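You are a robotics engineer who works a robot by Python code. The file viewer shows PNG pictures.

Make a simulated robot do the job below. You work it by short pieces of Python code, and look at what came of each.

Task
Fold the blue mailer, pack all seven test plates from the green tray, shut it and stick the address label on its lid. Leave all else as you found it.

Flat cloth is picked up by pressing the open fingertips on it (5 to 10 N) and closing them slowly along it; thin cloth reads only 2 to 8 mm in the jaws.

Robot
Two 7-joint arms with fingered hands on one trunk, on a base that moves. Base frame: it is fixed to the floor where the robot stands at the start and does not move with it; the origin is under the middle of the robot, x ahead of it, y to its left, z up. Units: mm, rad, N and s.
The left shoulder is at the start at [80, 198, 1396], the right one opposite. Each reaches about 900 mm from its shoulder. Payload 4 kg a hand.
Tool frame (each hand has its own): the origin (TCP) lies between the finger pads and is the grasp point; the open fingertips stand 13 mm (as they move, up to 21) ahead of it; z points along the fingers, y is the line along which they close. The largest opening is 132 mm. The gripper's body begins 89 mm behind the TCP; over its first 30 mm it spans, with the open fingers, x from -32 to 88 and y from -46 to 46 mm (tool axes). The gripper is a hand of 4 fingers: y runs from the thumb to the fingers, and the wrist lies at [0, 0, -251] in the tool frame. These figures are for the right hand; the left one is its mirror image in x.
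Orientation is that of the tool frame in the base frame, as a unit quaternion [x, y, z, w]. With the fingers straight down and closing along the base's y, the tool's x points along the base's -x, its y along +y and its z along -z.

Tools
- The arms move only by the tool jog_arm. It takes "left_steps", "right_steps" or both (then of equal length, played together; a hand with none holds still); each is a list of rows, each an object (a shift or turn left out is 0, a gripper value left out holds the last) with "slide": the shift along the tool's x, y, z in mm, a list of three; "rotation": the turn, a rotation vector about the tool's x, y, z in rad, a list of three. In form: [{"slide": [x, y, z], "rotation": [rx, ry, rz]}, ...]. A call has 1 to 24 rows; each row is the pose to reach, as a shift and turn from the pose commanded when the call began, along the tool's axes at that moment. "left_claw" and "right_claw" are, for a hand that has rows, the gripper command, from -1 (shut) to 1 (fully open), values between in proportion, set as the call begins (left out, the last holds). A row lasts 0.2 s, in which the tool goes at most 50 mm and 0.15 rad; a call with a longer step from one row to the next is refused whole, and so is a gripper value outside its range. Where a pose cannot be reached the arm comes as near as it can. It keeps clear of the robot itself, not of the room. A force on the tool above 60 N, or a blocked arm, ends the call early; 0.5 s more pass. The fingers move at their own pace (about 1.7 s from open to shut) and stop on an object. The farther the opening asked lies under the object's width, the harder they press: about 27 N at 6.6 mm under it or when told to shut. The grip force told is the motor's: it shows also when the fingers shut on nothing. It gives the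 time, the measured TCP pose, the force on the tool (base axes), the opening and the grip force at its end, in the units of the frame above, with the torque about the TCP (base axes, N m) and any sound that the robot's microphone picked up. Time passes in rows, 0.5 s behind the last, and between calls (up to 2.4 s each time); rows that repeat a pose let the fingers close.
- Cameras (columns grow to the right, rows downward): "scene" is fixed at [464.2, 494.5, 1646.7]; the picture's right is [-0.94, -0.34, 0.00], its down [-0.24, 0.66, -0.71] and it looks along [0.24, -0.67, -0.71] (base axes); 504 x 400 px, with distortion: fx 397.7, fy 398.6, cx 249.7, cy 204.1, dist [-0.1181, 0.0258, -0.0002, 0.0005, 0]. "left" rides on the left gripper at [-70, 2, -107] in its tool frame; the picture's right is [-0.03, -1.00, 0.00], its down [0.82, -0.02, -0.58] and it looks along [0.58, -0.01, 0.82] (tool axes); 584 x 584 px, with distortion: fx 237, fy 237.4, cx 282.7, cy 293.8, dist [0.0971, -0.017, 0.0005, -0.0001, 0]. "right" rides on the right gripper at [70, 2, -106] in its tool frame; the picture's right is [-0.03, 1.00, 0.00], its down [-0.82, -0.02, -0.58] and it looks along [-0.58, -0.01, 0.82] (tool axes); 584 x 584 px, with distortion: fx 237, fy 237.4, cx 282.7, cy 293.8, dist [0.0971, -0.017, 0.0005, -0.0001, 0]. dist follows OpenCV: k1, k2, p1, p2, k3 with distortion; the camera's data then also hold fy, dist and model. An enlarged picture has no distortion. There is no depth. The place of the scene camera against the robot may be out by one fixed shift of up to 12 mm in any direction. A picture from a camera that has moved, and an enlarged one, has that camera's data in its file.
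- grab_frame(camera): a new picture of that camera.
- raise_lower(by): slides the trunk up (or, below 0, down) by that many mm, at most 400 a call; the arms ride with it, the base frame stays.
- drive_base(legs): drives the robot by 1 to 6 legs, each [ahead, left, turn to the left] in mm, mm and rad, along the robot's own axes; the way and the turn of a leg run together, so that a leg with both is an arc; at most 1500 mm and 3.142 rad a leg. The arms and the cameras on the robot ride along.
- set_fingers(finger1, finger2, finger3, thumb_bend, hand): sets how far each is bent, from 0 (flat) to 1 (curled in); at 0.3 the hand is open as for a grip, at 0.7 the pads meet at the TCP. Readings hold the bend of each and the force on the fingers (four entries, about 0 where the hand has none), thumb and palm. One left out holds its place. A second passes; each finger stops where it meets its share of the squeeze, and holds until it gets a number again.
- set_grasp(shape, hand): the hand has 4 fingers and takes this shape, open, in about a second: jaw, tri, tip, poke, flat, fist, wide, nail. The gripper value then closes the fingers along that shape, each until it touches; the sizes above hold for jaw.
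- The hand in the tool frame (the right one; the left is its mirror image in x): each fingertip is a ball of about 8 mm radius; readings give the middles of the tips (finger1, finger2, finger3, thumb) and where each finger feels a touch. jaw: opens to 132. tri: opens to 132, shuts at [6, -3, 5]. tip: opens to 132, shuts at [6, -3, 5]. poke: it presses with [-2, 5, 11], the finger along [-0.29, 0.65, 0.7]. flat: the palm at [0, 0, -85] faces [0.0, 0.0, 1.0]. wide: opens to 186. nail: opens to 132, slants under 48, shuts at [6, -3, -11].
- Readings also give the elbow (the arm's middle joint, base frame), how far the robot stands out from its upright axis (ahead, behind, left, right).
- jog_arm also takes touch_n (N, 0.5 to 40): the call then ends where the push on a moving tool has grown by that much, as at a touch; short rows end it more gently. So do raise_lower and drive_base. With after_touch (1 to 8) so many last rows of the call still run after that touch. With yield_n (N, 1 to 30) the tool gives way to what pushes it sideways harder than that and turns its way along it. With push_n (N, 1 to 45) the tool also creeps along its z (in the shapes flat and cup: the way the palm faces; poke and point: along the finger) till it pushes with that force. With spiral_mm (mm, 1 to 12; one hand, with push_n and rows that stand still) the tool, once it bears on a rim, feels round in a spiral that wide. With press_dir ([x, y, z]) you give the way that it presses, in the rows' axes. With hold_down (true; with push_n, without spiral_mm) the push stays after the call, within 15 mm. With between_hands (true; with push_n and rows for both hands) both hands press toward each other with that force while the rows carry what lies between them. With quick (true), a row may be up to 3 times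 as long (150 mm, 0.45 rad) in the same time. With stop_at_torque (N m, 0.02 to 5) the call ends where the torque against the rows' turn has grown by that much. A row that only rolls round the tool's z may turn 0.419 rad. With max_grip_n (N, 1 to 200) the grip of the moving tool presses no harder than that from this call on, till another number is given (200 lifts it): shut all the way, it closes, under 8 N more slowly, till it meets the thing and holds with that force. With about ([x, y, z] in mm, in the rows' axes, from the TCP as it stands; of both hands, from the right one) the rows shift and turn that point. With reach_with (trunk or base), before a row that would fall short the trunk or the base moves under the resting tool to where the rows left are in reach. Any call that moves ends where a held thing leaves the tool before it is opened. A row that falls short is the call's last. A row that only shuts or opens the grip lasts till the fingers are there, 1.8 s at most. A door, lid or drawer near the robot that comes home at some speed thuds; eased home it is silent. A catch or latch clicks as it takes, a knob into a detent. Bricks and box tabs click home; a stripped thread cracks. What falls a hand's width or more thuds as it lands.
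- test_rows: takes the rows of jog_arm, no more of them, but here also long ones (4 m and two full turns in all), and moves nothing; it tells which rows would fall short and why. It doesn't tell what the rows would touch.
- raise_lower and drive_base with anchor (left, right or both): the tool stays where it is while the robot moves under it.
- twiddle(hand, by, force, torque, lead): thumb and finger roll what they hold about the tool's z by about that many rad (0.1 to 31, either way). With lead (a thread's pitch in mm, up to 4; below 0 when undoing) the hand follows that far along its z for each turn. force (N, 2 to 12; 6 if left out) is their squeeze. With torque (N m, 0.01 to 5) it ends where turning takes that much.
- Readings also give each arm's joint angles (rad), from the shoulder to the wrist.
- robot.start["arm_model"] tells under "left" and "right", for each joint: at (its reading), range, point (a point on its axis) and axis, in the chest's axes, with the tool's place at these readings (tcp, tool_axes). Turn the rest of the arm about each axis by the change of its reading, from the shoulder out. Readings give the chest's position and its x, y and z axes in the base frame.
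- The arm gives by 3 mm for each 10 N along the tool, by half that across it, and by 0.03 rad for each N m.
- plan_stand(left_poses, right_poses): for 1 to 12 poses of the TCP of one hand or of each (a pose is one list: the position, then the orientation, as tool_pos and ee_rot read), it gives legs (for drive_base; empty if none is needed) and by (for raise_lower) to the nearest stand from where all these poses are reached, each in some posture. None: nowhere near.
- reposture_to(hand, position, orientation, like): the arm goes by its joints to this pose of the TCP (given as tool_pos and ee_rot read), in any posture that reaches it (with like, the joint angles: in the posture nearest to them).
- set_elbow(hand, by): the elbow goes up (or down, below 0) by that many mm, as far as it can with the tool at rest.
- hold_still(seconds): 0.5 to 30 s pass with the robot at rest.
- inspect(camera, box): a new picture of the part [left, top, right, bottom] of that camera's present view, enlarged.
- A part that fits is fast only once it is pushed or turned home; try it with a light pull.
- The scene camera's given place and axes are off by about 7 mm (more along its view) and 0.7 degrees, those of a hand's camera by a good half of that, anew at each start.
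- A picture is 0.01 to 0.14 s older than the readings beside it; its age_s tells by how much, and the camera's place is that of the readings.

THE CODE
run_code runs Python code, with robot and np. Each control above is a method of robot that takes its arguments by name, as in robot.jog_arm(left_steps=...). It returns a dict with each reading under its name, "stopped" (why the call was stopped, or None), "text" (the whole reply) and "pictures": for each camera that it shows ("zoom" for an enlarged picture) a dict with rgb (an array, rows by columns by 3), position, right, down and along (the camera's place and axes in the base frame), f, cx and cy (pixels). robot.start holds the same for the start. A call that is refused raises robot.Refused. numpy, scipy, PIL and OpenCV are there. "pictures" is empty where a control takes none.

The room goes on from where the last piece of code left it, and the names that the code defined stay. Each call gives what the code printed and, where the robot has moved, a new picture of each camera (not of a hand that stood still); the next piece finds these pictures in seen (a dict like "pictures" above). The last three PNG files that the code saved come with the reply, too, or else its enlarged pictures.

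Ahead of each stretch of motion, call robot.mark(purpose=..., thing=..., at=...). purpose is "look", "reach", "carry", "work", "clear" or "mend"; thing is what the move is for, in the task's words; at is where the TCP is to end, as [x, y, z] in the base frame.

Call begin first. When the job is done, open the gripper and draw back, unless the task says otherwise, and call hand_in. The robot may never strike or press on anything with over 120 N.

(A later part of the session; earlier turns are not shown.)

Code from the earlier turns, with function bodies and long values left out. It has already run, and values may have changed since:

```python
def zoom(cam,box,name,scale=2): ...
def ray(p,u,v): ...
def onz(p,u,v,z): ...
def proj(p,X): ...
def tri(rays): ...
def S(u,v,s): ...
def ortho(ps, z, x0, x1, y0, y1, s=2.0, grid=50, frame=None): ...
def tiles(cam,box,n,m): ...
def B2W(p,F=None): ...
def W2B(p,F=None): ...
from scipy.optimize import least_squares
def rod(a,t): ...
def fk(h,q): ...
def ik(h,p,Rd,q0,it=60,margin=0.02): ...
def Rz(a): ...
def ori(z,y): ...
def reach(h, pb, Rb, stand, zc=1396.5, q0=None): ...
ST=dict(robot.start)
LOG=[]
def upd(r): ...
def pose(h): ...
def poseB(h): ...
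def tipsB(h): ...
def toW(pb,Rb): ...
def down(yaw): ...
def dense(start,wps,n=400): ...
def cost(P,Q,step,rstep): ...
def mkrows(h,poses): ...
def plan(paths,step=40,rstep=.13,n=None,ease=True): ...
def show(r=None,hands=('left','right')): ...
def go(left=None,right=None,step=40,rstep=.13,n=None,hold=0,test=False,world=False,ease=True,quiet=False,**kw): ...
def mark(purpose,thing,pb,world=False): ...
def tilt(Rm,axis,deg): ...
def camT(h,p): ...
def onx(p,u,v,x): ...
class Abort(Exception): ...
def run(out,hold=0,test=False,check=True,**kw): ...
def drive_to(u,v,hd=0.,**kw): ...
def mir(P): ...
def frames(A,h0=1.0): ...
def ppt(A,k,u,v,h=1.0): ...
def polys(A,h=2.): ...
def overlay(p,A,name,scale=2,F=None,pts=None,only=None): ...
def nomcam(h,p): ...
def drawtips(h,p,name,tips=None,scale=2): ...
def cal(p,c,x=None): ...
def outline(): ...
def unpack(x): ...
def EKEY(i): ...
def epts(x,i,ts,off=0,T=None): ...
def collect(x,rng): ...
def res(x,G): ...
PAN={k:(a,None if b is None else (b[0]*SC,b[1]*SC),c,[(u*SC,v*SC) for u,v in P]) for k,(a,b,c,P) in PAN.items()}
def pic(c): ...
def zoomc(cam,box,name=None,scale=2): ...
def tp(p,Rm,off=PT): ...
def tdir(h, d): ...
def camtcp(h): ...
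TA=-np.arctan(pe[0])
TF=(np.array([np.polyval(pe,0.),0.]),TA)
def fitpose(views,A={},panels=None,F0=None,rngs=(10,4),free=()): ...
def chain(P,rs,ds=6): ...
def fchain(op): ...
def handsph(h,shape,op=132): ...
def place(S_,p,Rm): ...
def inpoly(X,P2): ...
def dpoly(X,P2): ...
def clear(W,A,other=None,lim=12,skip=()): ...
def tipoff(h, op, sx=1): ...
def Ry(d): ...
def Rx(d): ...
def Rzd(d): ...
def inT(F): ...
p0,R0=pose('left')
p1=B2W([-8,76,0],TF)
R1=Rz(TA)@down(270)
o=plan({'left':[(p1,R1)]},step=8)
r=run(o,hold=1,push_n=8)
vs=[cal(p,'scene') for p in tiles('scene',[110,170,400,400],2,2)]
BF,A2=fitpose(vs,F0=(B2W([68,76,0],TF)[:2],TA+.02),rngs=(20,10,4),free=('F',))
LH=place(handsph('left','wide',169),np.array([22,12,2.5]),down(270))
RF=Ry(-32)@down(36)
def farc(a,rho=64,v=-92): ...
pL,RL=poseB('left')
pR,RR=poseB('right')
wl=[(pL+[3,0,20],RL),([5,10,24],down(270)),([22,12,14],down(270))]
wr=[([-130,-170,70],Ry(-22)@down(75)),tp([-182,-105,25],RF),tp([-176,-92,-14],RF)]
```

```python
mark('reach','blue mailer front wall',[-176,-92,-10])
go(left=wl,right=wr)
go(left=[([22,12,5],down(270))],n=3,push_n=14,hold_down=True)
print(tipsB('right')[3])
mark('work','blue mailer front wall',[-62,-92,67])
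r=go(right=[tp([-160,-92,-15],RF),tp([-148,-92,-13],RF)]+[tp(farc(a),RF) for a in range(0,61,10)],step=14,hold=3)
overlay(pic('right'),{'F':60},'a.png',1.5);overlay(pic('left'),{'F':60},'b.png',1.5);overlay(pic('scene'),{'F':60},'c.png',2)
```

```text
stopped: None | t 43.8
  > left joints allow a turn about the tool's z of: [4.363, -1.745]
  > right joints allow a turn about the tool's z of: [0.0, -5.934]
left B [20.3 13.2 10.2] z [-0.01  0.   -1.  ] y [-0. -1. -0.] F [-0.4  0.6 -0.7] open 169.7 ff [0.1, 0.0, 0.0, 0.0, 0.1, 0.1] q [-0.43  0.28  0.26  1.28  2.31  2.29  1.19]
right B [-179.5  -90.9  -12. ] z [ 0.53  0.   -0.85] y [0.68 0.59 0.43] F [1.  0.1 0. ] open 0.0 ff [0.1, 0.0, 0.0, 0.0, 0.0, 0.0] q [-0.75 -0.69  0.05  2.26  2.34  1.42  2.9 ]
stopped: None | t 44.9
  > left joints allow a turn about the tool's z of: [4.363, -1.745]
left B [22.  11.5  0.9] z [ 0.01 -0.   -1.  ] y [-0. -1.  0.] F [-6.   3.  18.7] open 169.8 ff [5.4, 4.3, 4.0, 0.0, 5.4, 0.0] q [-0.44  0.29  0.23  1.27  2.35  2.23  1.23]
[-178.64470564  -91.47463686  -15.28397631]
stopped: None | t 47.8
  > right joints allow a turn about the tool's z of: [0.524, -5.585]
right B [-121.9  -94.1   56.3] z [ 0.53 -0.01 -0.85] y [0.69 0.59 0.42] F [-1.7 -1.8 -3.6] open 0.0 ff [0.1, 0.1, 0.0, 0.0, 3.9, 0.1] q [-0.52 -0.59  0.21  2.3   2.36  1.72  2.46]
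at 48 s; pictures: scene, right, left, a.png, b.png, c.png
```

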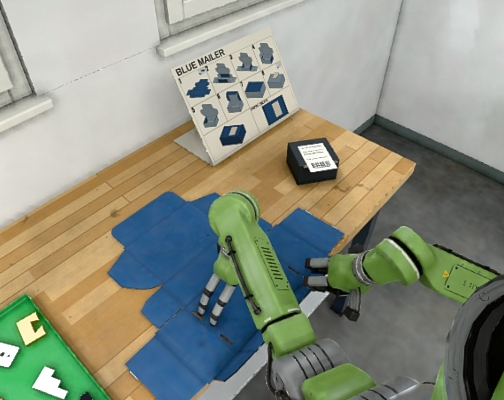

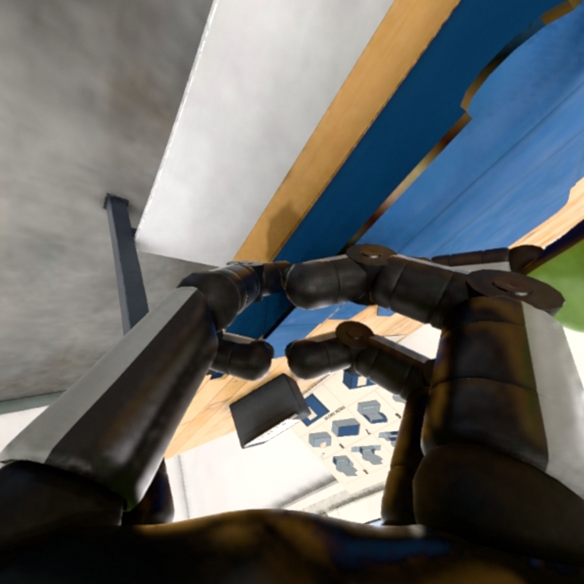

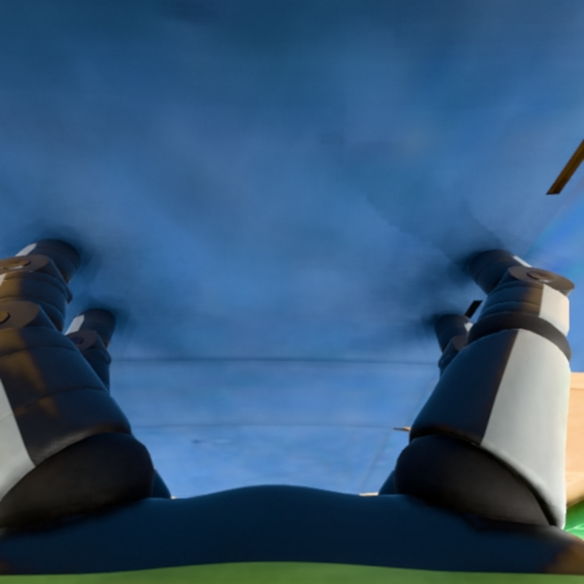

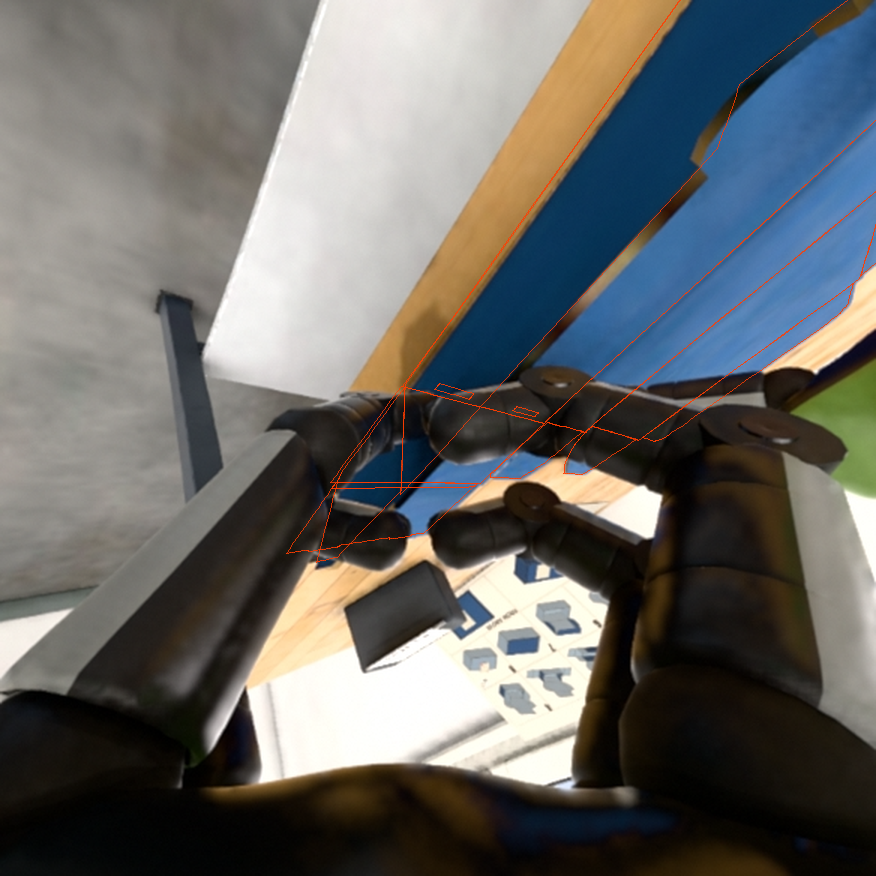

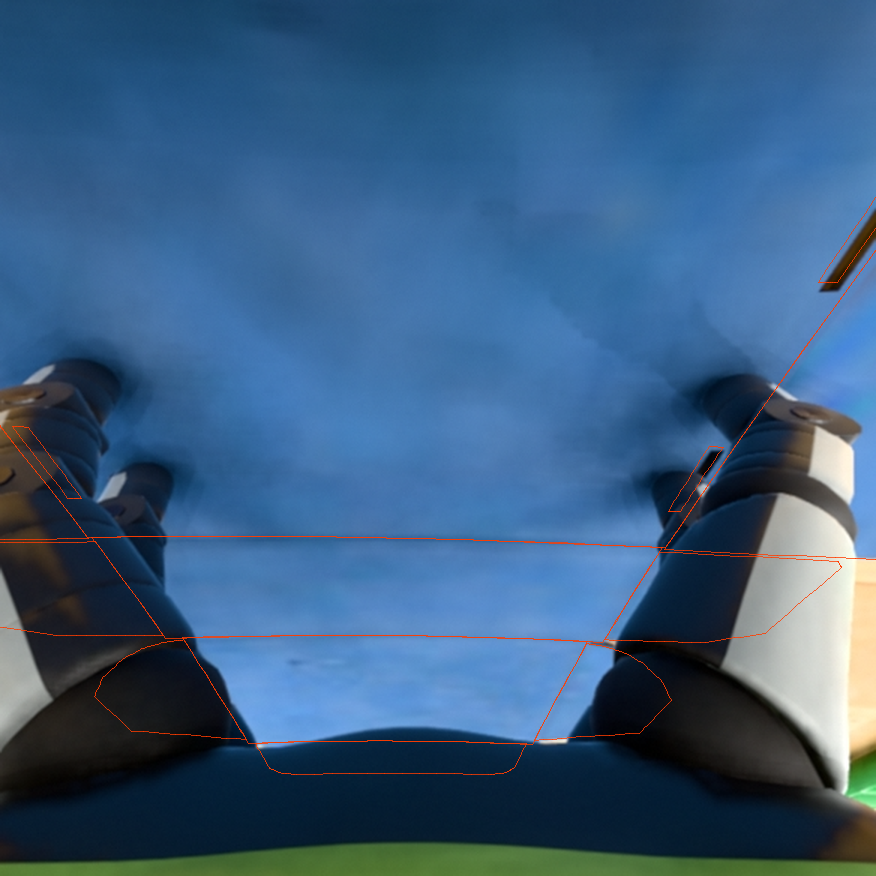

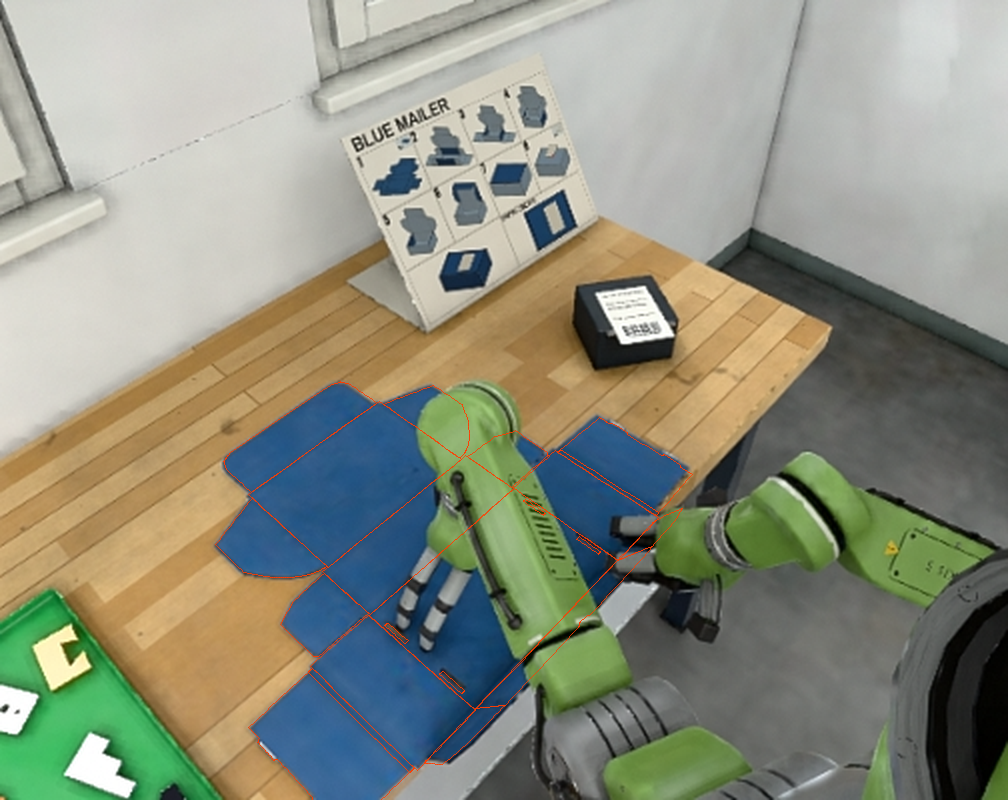

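```python
r=go(right=[tp(farc(a),RF) for a in range(65,108,6)],step=14,hold=1)
overlay(pic('right'),{'F':107},'a.png',1.5)
r=go(right=[tp(farc(80),RF),tp(farc(55),RF)],step=20)
overlay(pic('right'),{'F':80},'b.png',1.5);overlay(zoomc('scene',[190,310,310,400]),{'F':80},'c.png',2)
```

```text
stopped: None | t 49.5
  > right joints allow a turn about the tool's z of: [0.698, -5.411]
right B [-71.9 -91.6  71.8] z [ 0.53 -0.   -0.85] y [0.69 0.58 0.43] F [-3.4 -1.2 -0.4] open 0.0 ff [0.0, 0.1, 0.0, 0.0, 3.5, 0.0] q [-0.42 -0.46  0.27  2.2   2.38  1.79  2.31]
stopped: None | t 50.8
  > right joints allow a turn about the tool's z of: [0.524, -5.585]
right B [-124.8  -92.4   50.8] z [ 0.53  0.01 -0.84] y [0.68 0.59 0.43] F [-0.8 -0.4 -0.5] open 0.0 ff [0.0, 0.0, 0.1, 0.0, 0.0, 0.1] q [-0.52 -0.6   0.19  2.3   2.38  1.66  2.49]
at 51 s; pictures: scene, right, a.png, b.png, c.png
```

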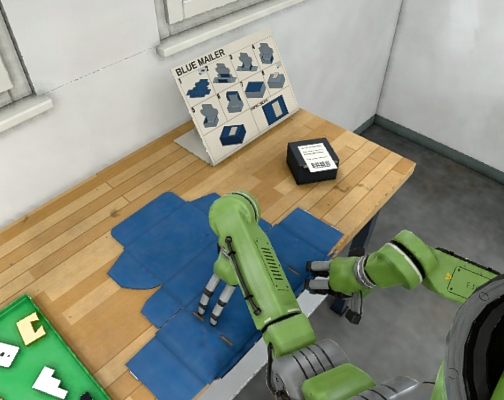

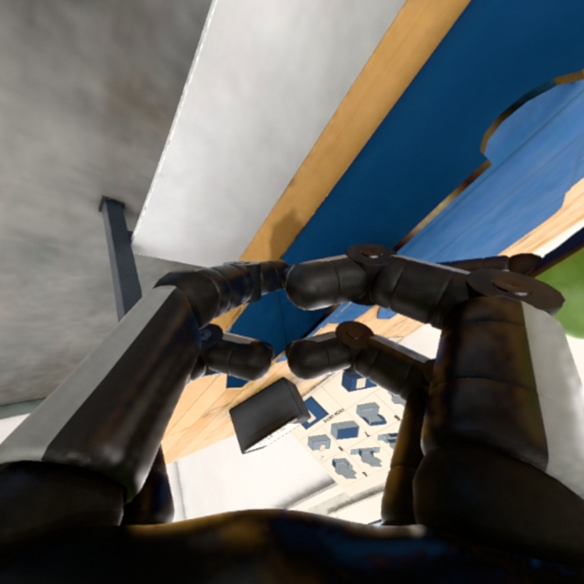

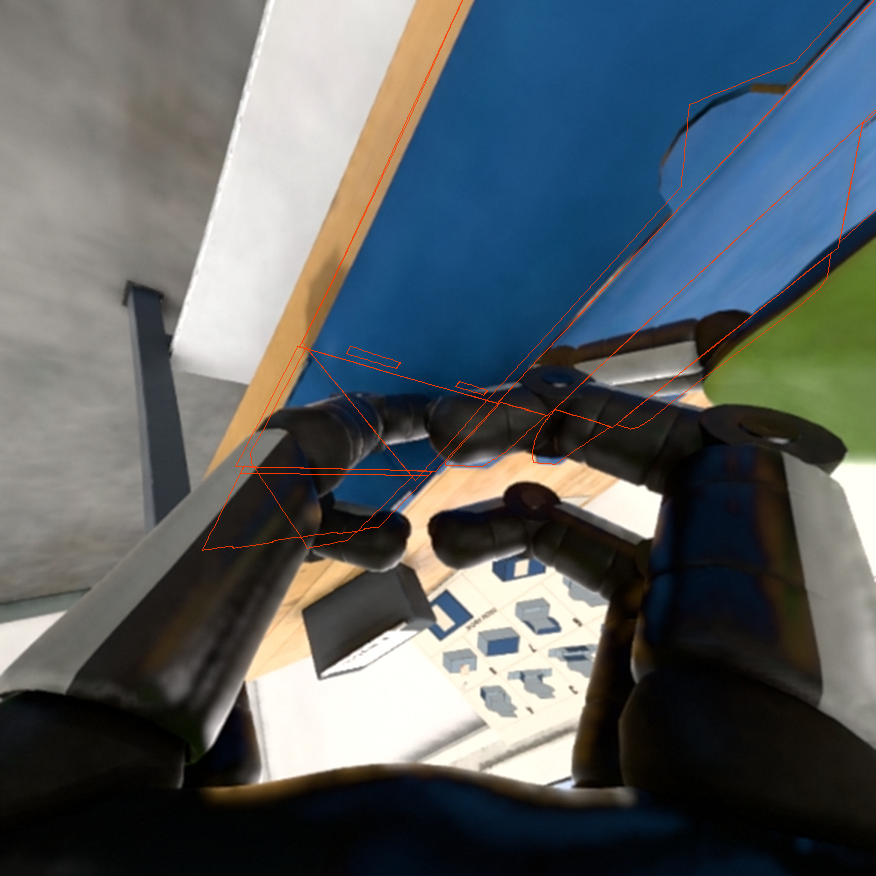

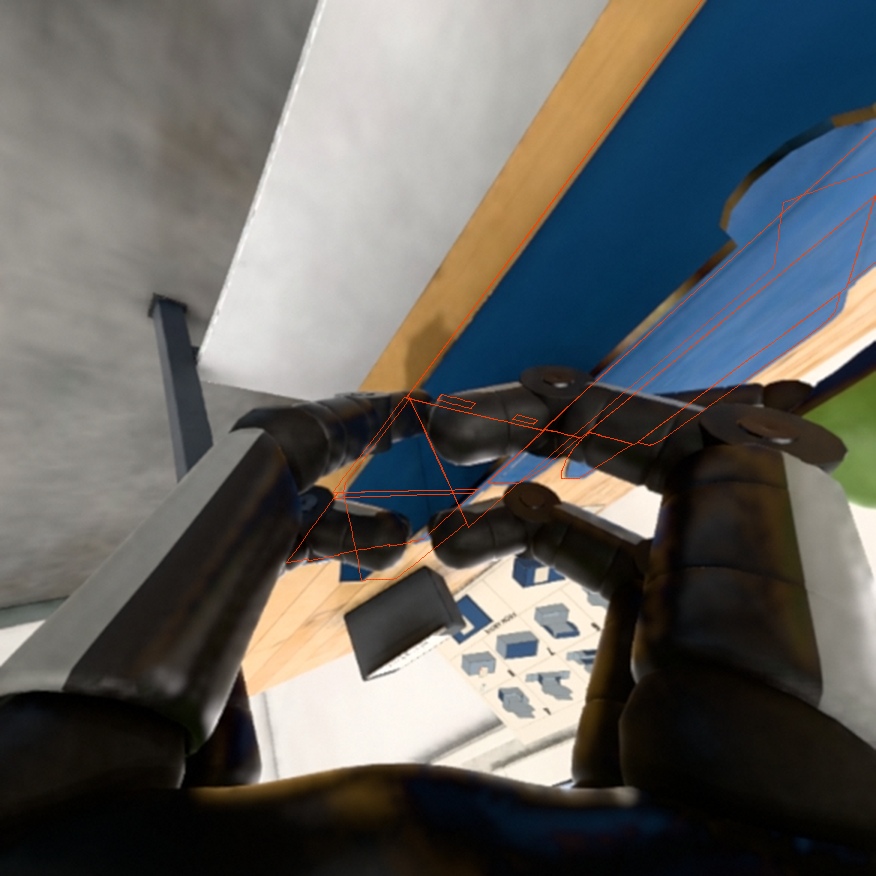

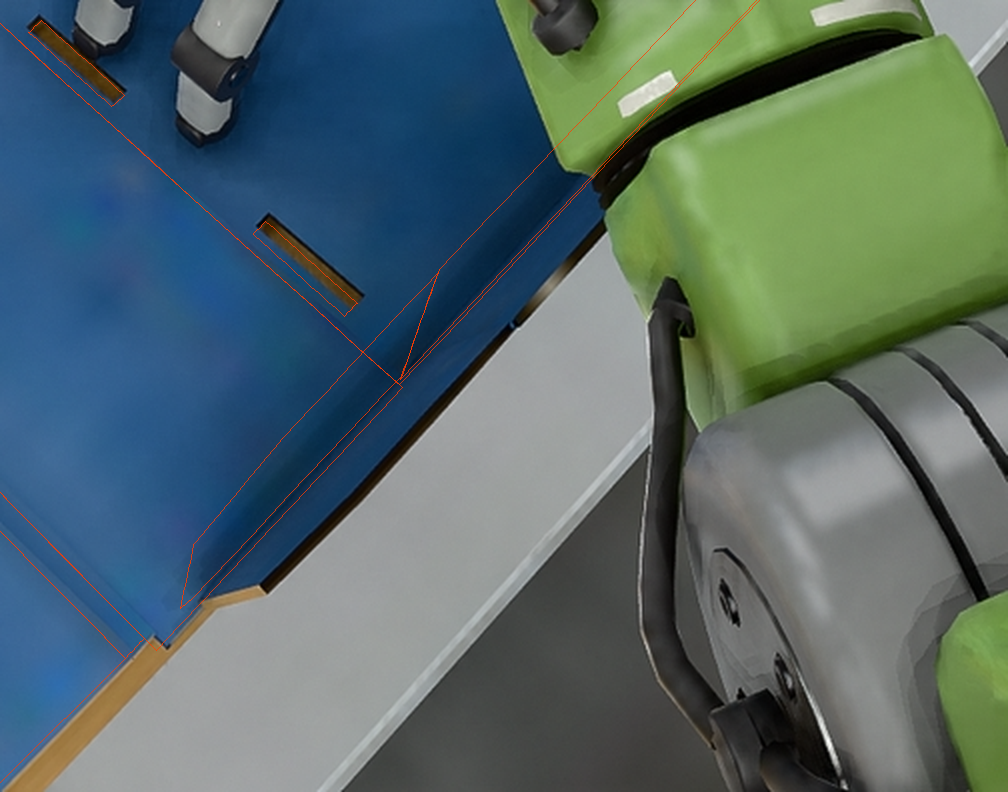

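```python
def fitang(obs,A,free,F=None,freeF=False,pr=True):
    # obs: (pic,(px,py),scale,panel,(u,v[,h]))
    F=F or BF
    def un(x):
        a=dict(A);a.update(zip(free,x[:len(free)]));f=(F[0]+x[-3:-1],F[1]+x[-1]*1e-3) if freeF else F;return a,f
    def rs(x):
        a,f=un(x);o=[]
        for p,px,s,k,uv in obs:
            c,d=ray(p,*S(*px,s));o.append(np.cross(B2W(ppt(a,k,*uv),f)-c,d))
        return np.concatenate(o)
    s=least_squares(rs,[A.get(k,0) for k in free]+([0,0,0] if freeF else []));a,f=un(s.x)
    if pr:print({k:round(float(a[k]),1) for k in free},'res',np.linalg.norm(s.fun.reshape(-1,3),axis=1).round(1),(s.x[-3:].round(1) if freeF else ''))
    return a,f
pc=zoomc('scene',[190,310,310,400]);pr_=pic('right')
fitang([(pc,(513,327),2,'F',(-159,118)),(pc,(265,590),2,'eFL',(-154,167))],{'F':60},['F'])
fitang([(pr_,(732,240),1.5,'F',(-159,-11))],{'F':60},['F'])
print(tipsB('right')[3])
```

```text
{'F': 66.1} res [ 3.1 23.1] 
{'F': 69.3} res [3.3] 
[-122.83689302  -92.97940848   46.4727204 ]
at 51 s; pictures: 167_zoom.png
```

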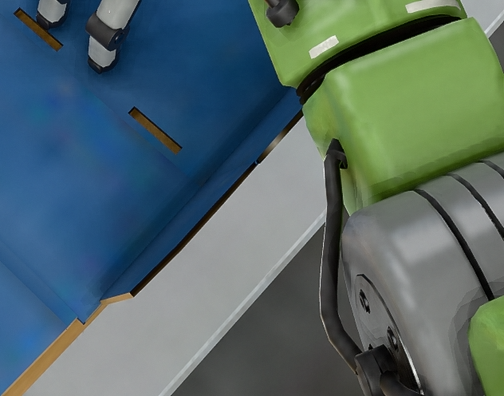

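```python
LH=place(handsph('left','wide',169),*poseB('left'))
for a in(110,120,128,135):
  for v,RFx in((-92,RF),(-100,Ry(-32)@down(50))):
    p,Rm=tp(farc(a,62,v),RFx);W=place(handsph('right','poke'),p,Rm)
    print(a,v,farc(a,62).round(),clear(W,{'F':a},LH),'| L',clear(LH,{'F':a},skip=['base','SL'],lim=25))
```

```text
110 -92 [-67. -92.  63.] th-F:1 | L cam-F:17
110 -100 [-67. -92.  63.] th-F:1 th-eFR:12 | L cam-F:17
120 -92 [-56. -92.  59.] th-F:1 | L 
120 -100 [-56. -92.  59.] th-F:1 th-eFR:11 | L 
128 -92 [-48. -92.  56.] th-F:1 | L f1-F:21 th-F:21
128 -100 [-48. -92.  56.] f1-other.cam:21 th-F:1 th-eFR:11 | L f1-F:21 th-F:21
135 -92 [-42. -92.  52.] f1-other.palm:19 th-F:1 | L f1-F:14 th-F:13
135 -100 [-42. -92.  52.] f1-other.cam:21 th-F:1 th-eFR:11 | L f1-F:14 th-F:13
at 51 s; pictures: none, as the robot has not moved
```

```python
r=go(right=[tp(farc(a,62),RF) for a in (70,80,90,100,110,118,126,133)],step=16,hold=2)
overlay(pic('right'),{'F':133},'a.png',1.5)
mark('clear','blue mailer front wall',[-112,-110,70])
r=go(right=[tp(farc(110,63),RF),tp(farc(90,64),RF),tp([-112,-100,62],RF)],step=22)
overlay(pic('right'),{'F':90},'b.png',1.5);pc=zoomc('scene',[190,310,310,400]);overlay(pc,{'F':90},'c.png',2)
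```

```text
stopped: None | t 53.1
  > right joints allow a turn about the tool's z of: [0.698, -5.411]
right B [-47.8 -92.9  60. ] z [ 0.52 -0.   -0.85] y [0.69 0.59 0.42] F [-5.  -0.7  1.5] open 0.0 ff [0.0, 0.1, 0.0, 0.0, 4.2, 0.0] q [-0.37 -0.39  0.26  2.11  2.41  1.77  2.29]
stopped: None | t 54.6
  > right joints allow a turn about the tool's z of: [0.524, -5.585]
right B [-113.6  -98.5   65. ] z [ 0.53  0.01 -0.85] y [0.69 0.58 0.44] F [-0.4 -0.1  0. ] open 0.0 ff [0.0, 0.1, 0.0, 0.0, 0.0, 0.1] q [-0.47 -0.59  0.23  2.31  2.39  1.72  2.41]
at 55 s; pictures: scene, right, a.png, b.png, c.png
```

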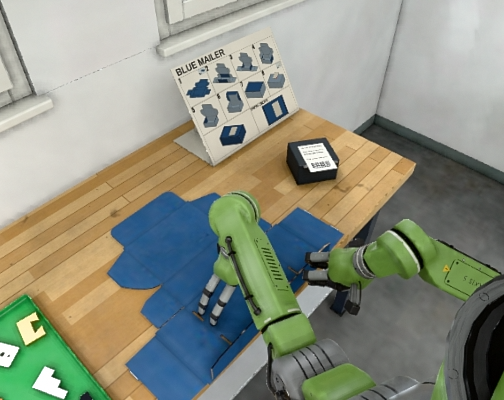

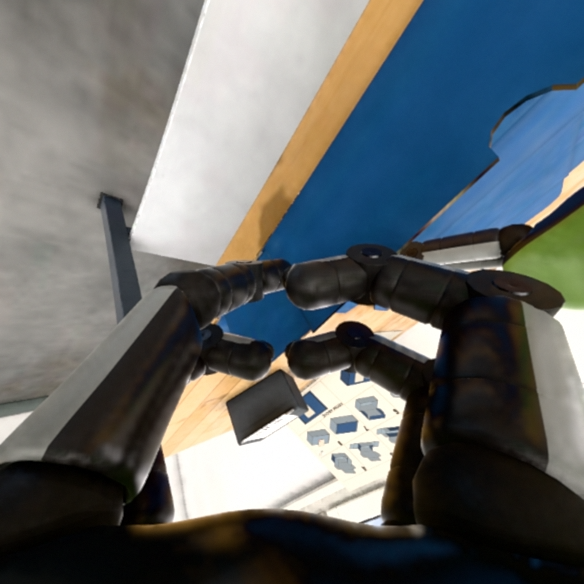

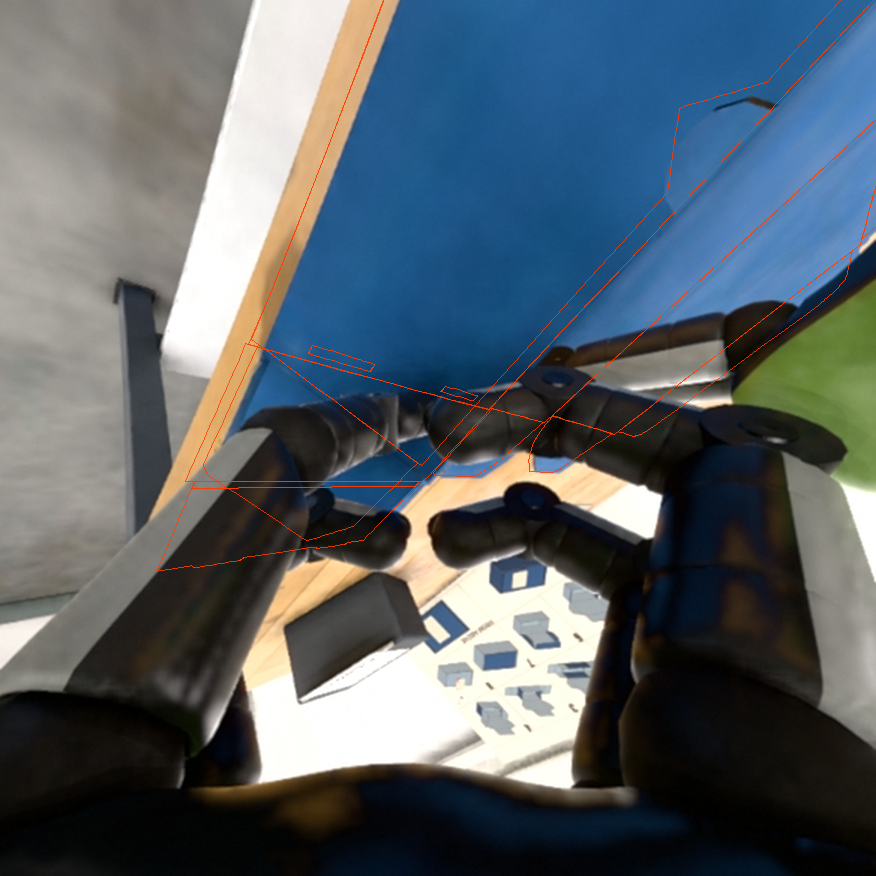

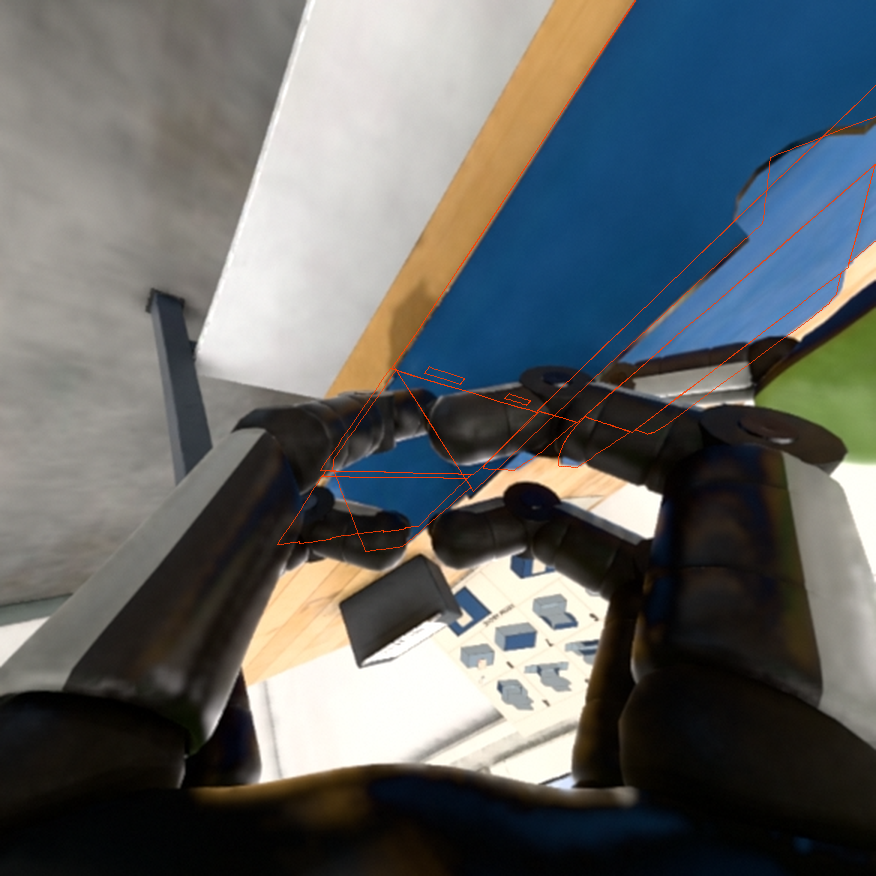

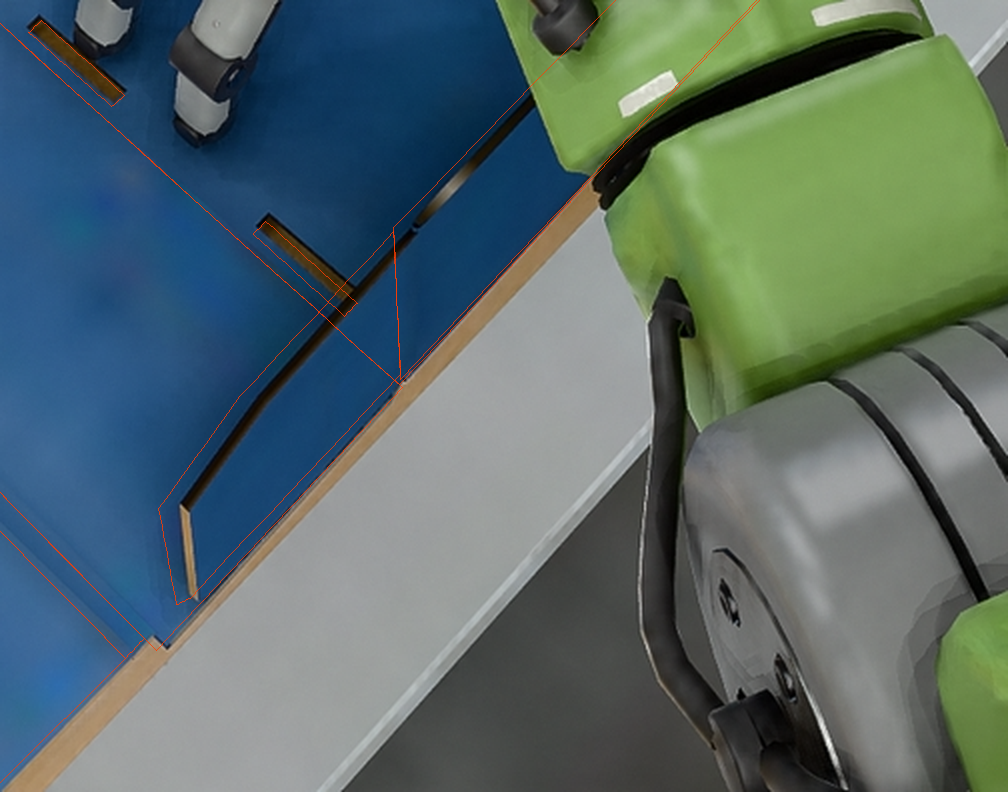

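```python
ANGS,_=fitang([(pc,(417,228),2,'F',(-159,118)),(pc,(186,508),2,'eFL',(-141,192)),(pc,(260,400),2,'eFL',(-154,167))],{'F':88},['F','eFL'])
pR,RR=poseB('right')
wr=[([-120,-150,115],Ry(-30)@down(60)),([-20,-200,125],Ry(-18)@down(110)),([110,-185,115],Ry(-6)@down(160)),([200,-165,100],down(180))]
go(right=wr,test=True)
for p,Rm in wr: print(clear(place(handsph('right','poke'),np.array(p,float),Rm),ANGS,LH,lim=25))
for p,Rm in [([305,-155,15],down(180)),([230,-152,170],down(180)),([60,-152,215],Ry(-20)@down(180)),([-90,-152,110],Ry(-35)@down(180))]:
    print(reach('right',p,Rm,(-368,20,0),1390,q0=[0,.6,.1,1,2.4,2,-1]))
```

```text
{'F': 87.8, 'eFL': -0.7} res [3.4 3.6 2.6] 
TEST 21 rows: every row is in reach




(array([-0.03705136,  1.0435069 , -0.14695971,  0.51675046,  2.62586733,
        1.69689532, -0.47918462]), np.float64(0.09012821691712142), np.float64(0.00020837507860976638))
(array([-0.0480421 ,  0.41299641,  0.67803536,  0.96256927,  1.86858843,
        2.83766067, -1.22527421]), np.float64(0.014685308561216357), np.float64(3.962967000822306e-06))
(array([-0.09452399, -0.58066007,  1.17343384,  1.80509428,  1.84491812,
        2.82402551, -1.18835224]), np.float64(0.14520822709642411), np.float64(0.00012093875446100124))
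(array([-0.42457493, -1.13192   ,  0.34138302,  2.54562472,  2.479943  ,
        1.41978608,  0.04386624]), np.float64(0.12540985418152134), np.float64(0.00018973098626019682))
at 55 s; pictures: scene
```

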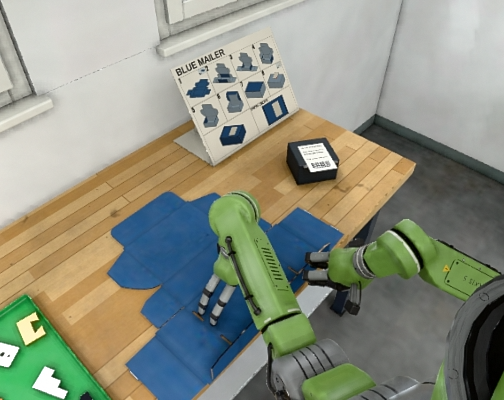

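```python
pL,RL=poseB('left')
mark('carry','blue mailer blank',[-79,2,7])
go(left=[(pL+[0,0,16],RL),([-40,2,19],down(270))],right=wr)
go(left=[([-50,2,7],down(270)),([-80,2,7],Rz(TA-BF[1])@down(270))],step=10)
vs=[cal(p,'scene') for p in tiles('scene',[110,170,400,400],2,2)]
FLAT=['tuck','eKL','eKR','IL','IR','wL','wR']
BF,_=fitpose(vs,ANGS,panels=FLAT,F0=(B2W([45,74,0],TF)[:2],TA),rngs=(16,8,4));inT(BF)
print(tipsB('left').round(1));show(None)
overlay(pic('right'),ANGS,'a.png',1.5);overlay(pic('scene'),ANGS,'b.png',2)
```

```text
stopped: None | t 59.4
  > left joints allow a turn about the tool's z of: [4.363, -1.745]
  > right joints allow a turn about the tool's z of: [3.665, -2.443]
left B [-41.    1.3  10.9] z [-0.01  0.   -1.  ] y [-0. -1. -0.] F [-0.6  0.7 -0.7] open 168.2 ff [0.0, 0.0, 0.0, 0.0, 0.0, 0.0] q [-0.52  0.09  0.34  1.45  2.22  2.42  1.19]
right B [ 201.3 -162.8  101.2] z [-0. -0. -1.] y [-1. -0.  0.] F [ 0.  -0.1  0.5] open 0.0 ff [0.0, 0.0, 0.0, 0.1, 0.1, 0.1] q [-0.05  0.91  0.25  0.47  2.48  1.99 -0.63]
stopped: None | t 60.8
  > left joints allow a turn about the tool's z of: [4.363, -1.745]
left B [-79.5   2.4  10. ] z [-0. -0. -1.] y [-0.01 -1.    0.  ] F [-0.4  0.8 -0.6] open 168.2 ff [0.1, 0.1, 0.0, 0.1, 0.1, 0.0] q [-0.57 -0.03  0.36  1.57  2.2   2.45  1.21]
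fit 19 edges rms 0.3 shift [-2.4 -2.1] turn deg 0.23 {}
table frame [43.6 71.1] 0.23
[[-70.9 -88.1  17.7]
 [-34.2 -88.4  17.1]
 [-34.7  97.7  17.2]
 [-69.8  97.4  16.4]]
left B [-52.8   5.   10. ] z [-0. -0. -1.] y [-0. -1.  0.] F [-0.4  0.8 -0.6] open 168.2 ff [0.1, 0.1, 0.0, 0.1, 0.1, 0.0] q [-0.57 -0.03  0.36  1.57  2.2   2.45  1.21]
right B [ 228.4 -158.6  100.4] z [-0. -0. -1.] y [-1.   -0.01  0.  ] F [ 0.6  0.9 -0.6] open 0.0 ff [0.0, 0.0, 0.0, 0.0, 0.0, 0.0] q [-0.05  0.91  0.25  0.47  2.48  1.99 -0.63]
at 61 s; pictures: scene, right, left, a.png, b.png
```

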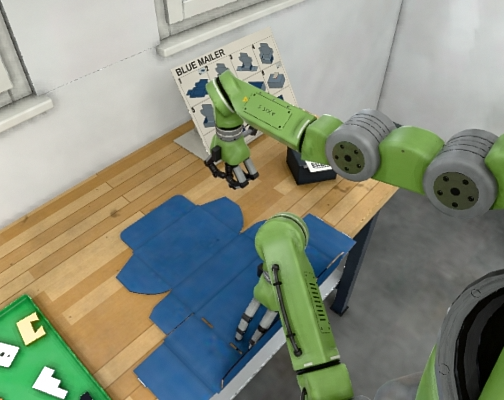

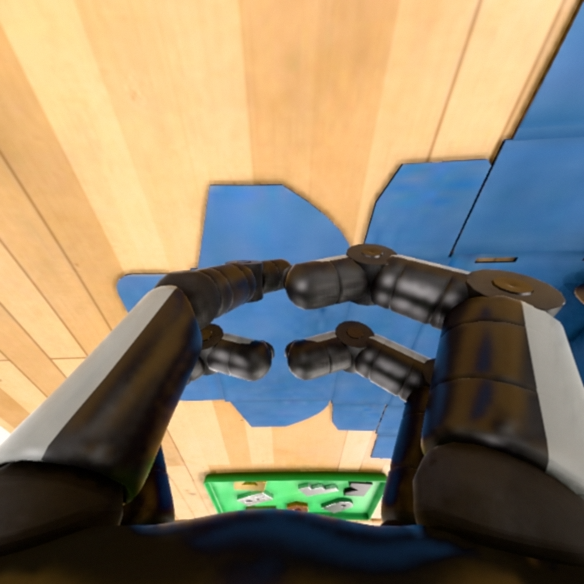

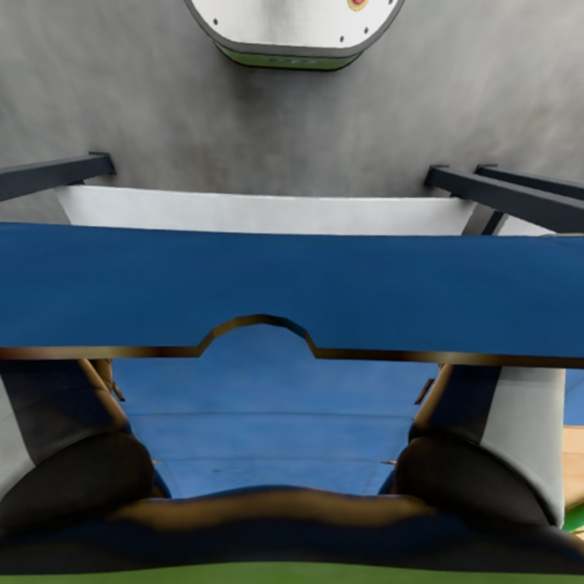

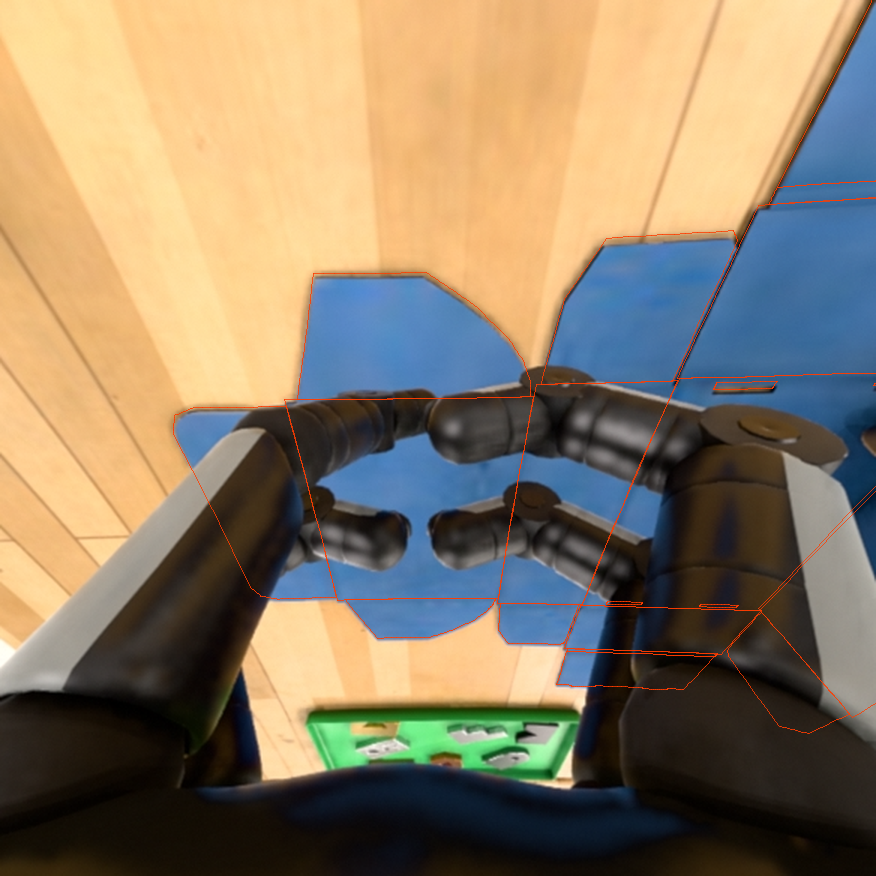

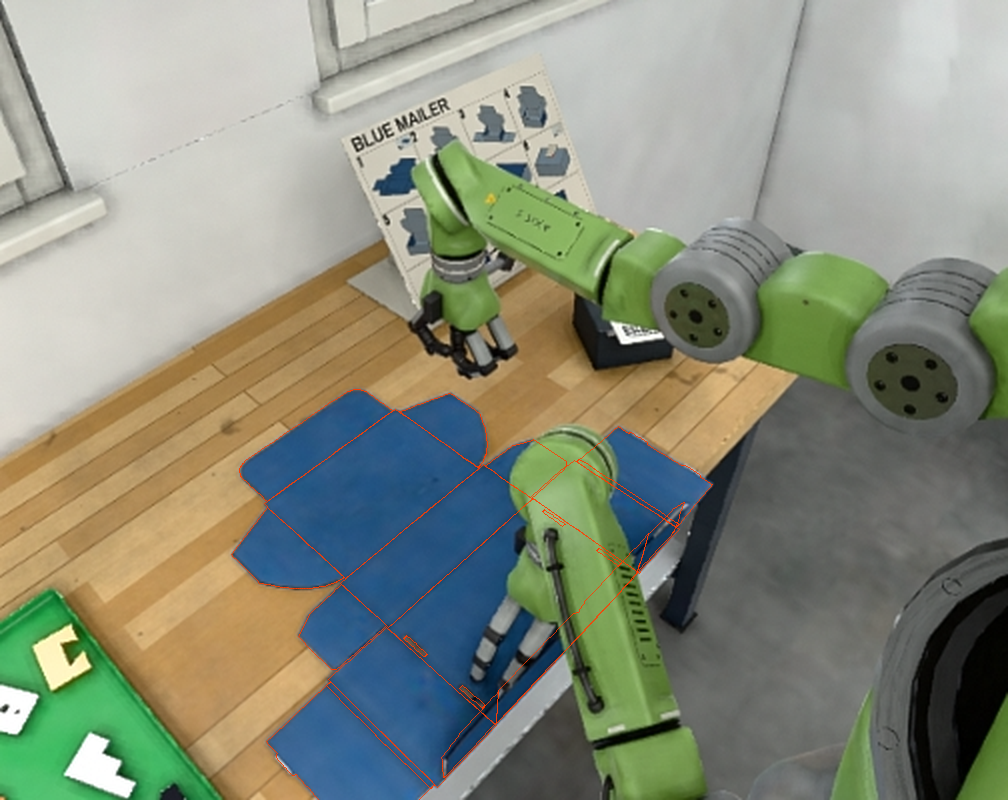

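```python
mark('reach','blue mailer lid wing',[318,-158,100])
r=upd(robot.drive_base(legs=[[90,0,0]],anchor='left'));show(r)
print(W2B([*ST['robot x, y, heading'][:2],0]),ST['robot x, y, heading'][2]-BF[1])
EDGE=np.array([-W2B([*BF[0],0],TF)[0],0,0])
def rock(p,Rm,s):return (EDGE+Ry(-s)@(np.array(p,float)-EDGE),Ry(-s)@Rm)
pL0=np.array([-51,5,2.5])
go(left=[(pL0,down(270))]+[rock(pL0,down(270),s) for s in (6,12,18)],test=True)
```

```text
stopped: None | t 63.6
left B [-52.2   4.3   8.7] z [-0. -0. -1.] y [-0. -1.  0.] F [ 0.2 -0.1  0.8] open 168.2 ff [0.0, 0.0, 0.1, 0.0, 0.0, 0.0] q [-0.73 -0.26  0.4   1.8   2.15  2.51  1.32]
right B [ 317.3 -161.6  100.3] z [ 0.   -0.01 -1.  ] y [-1. -0. -0.] F [-0.4 -0.3 -0.2] open 0.0 ff [0.0, 0.0, 0.0, 0.0, 0.0, 0.0] q [-0.05  0.91  0.25  0.47  2.48  1.99 -0.63]
[-367.20016493   22.85064269 -879.89580371] -0.01678030671644809
TEST 4 rows: every row is in reach
at 64 s; pictures: scene, right
```

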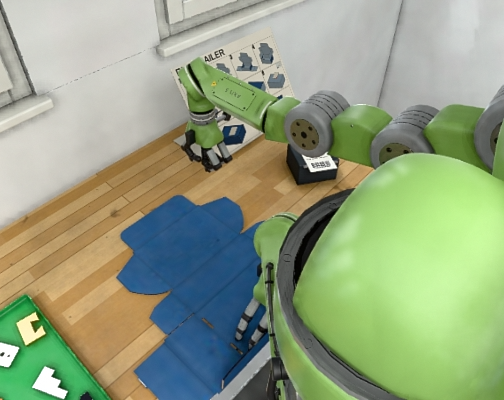

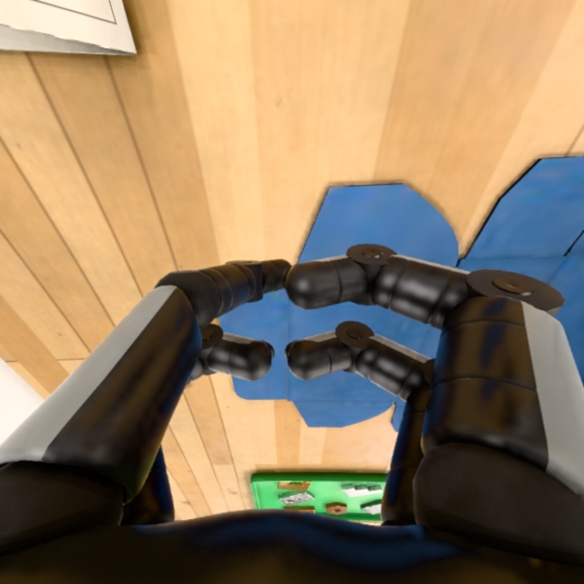

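```python
mark('work','blue mailer blank (tip it on the bench edge)',[-52,5,-3])
pL0=np.array([-51,5,-1.])
go(left=[(pL0,down(270))]+[rock(pL0,down(270),s) for s in (4,8,12)],step=5,rstep=.04,hold=2)
def frames(A,h0=1.0):
    T={}
    def g(k):
        if k in T:return T[k]
        par,pt,ax,_=PAN[k]
        if par is None:
            Rm=Ry(-A.get('base',0));T[k]=(Rm,EDGE-Rm@EDGE);return T[k]
        Rp,tp_=g(par);c=np.array([pt[0],pt[1],h0]);Ri=rod(np.array([ax[0],ax[1],0.]),np.radians(A.get(k,0)))
        T[k]=(Rp@Ri,Rp@(c-Ri@c)+tp_);return T[k]
    for k in PAN:g(k)
    return T
vs=[cal(p,'scene') for p in tiles('scene',[105,175,275,400],1,2)]+[cal(p,'right') for p in tiles('right',[280,100,584,330],2,1)]
_,A3=fitpose(vs,dict(ANGS,base=11,K=-8,lid=-4),panels=FLAT,rngs=(16,8,4),free=('base','K','lid','tuck'))
overlay(pic('right'),A3,'a.png',1.5);overlay(pic('scene'),A3,'b.png',2);print(ppt(A3,'wR',292,-152))
```

```text
stopped: None | t 66.3
  > left joints allow a turn about the tool's z of: [4.712, -1.396]
left B [-51.4   4.6   1.6] z [ 0.21 -0.   -0.98] y [-0.01 -1.    0.  ] F [-1.7  1.6  8.4] open 168.7 ff [3.8, 1.1, 1.0, 0.0, 3.3, 0.0] q [-0.85 -0.32  0.29  1.93  2.2   2.2   1.61]
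fit 21 edges rms 0.43 shift [-1.3  1. ] turn deg 0.03 {'base': np.float64(11.5), 'K': np.float64(-4.1), 'lid': np.float64(0.1), 'tuck': np.float64(-1.0)}
[ 287.51255232 -152.           53.27036387]
at 66 s; pictures: scene, left, a.png, b.png
```

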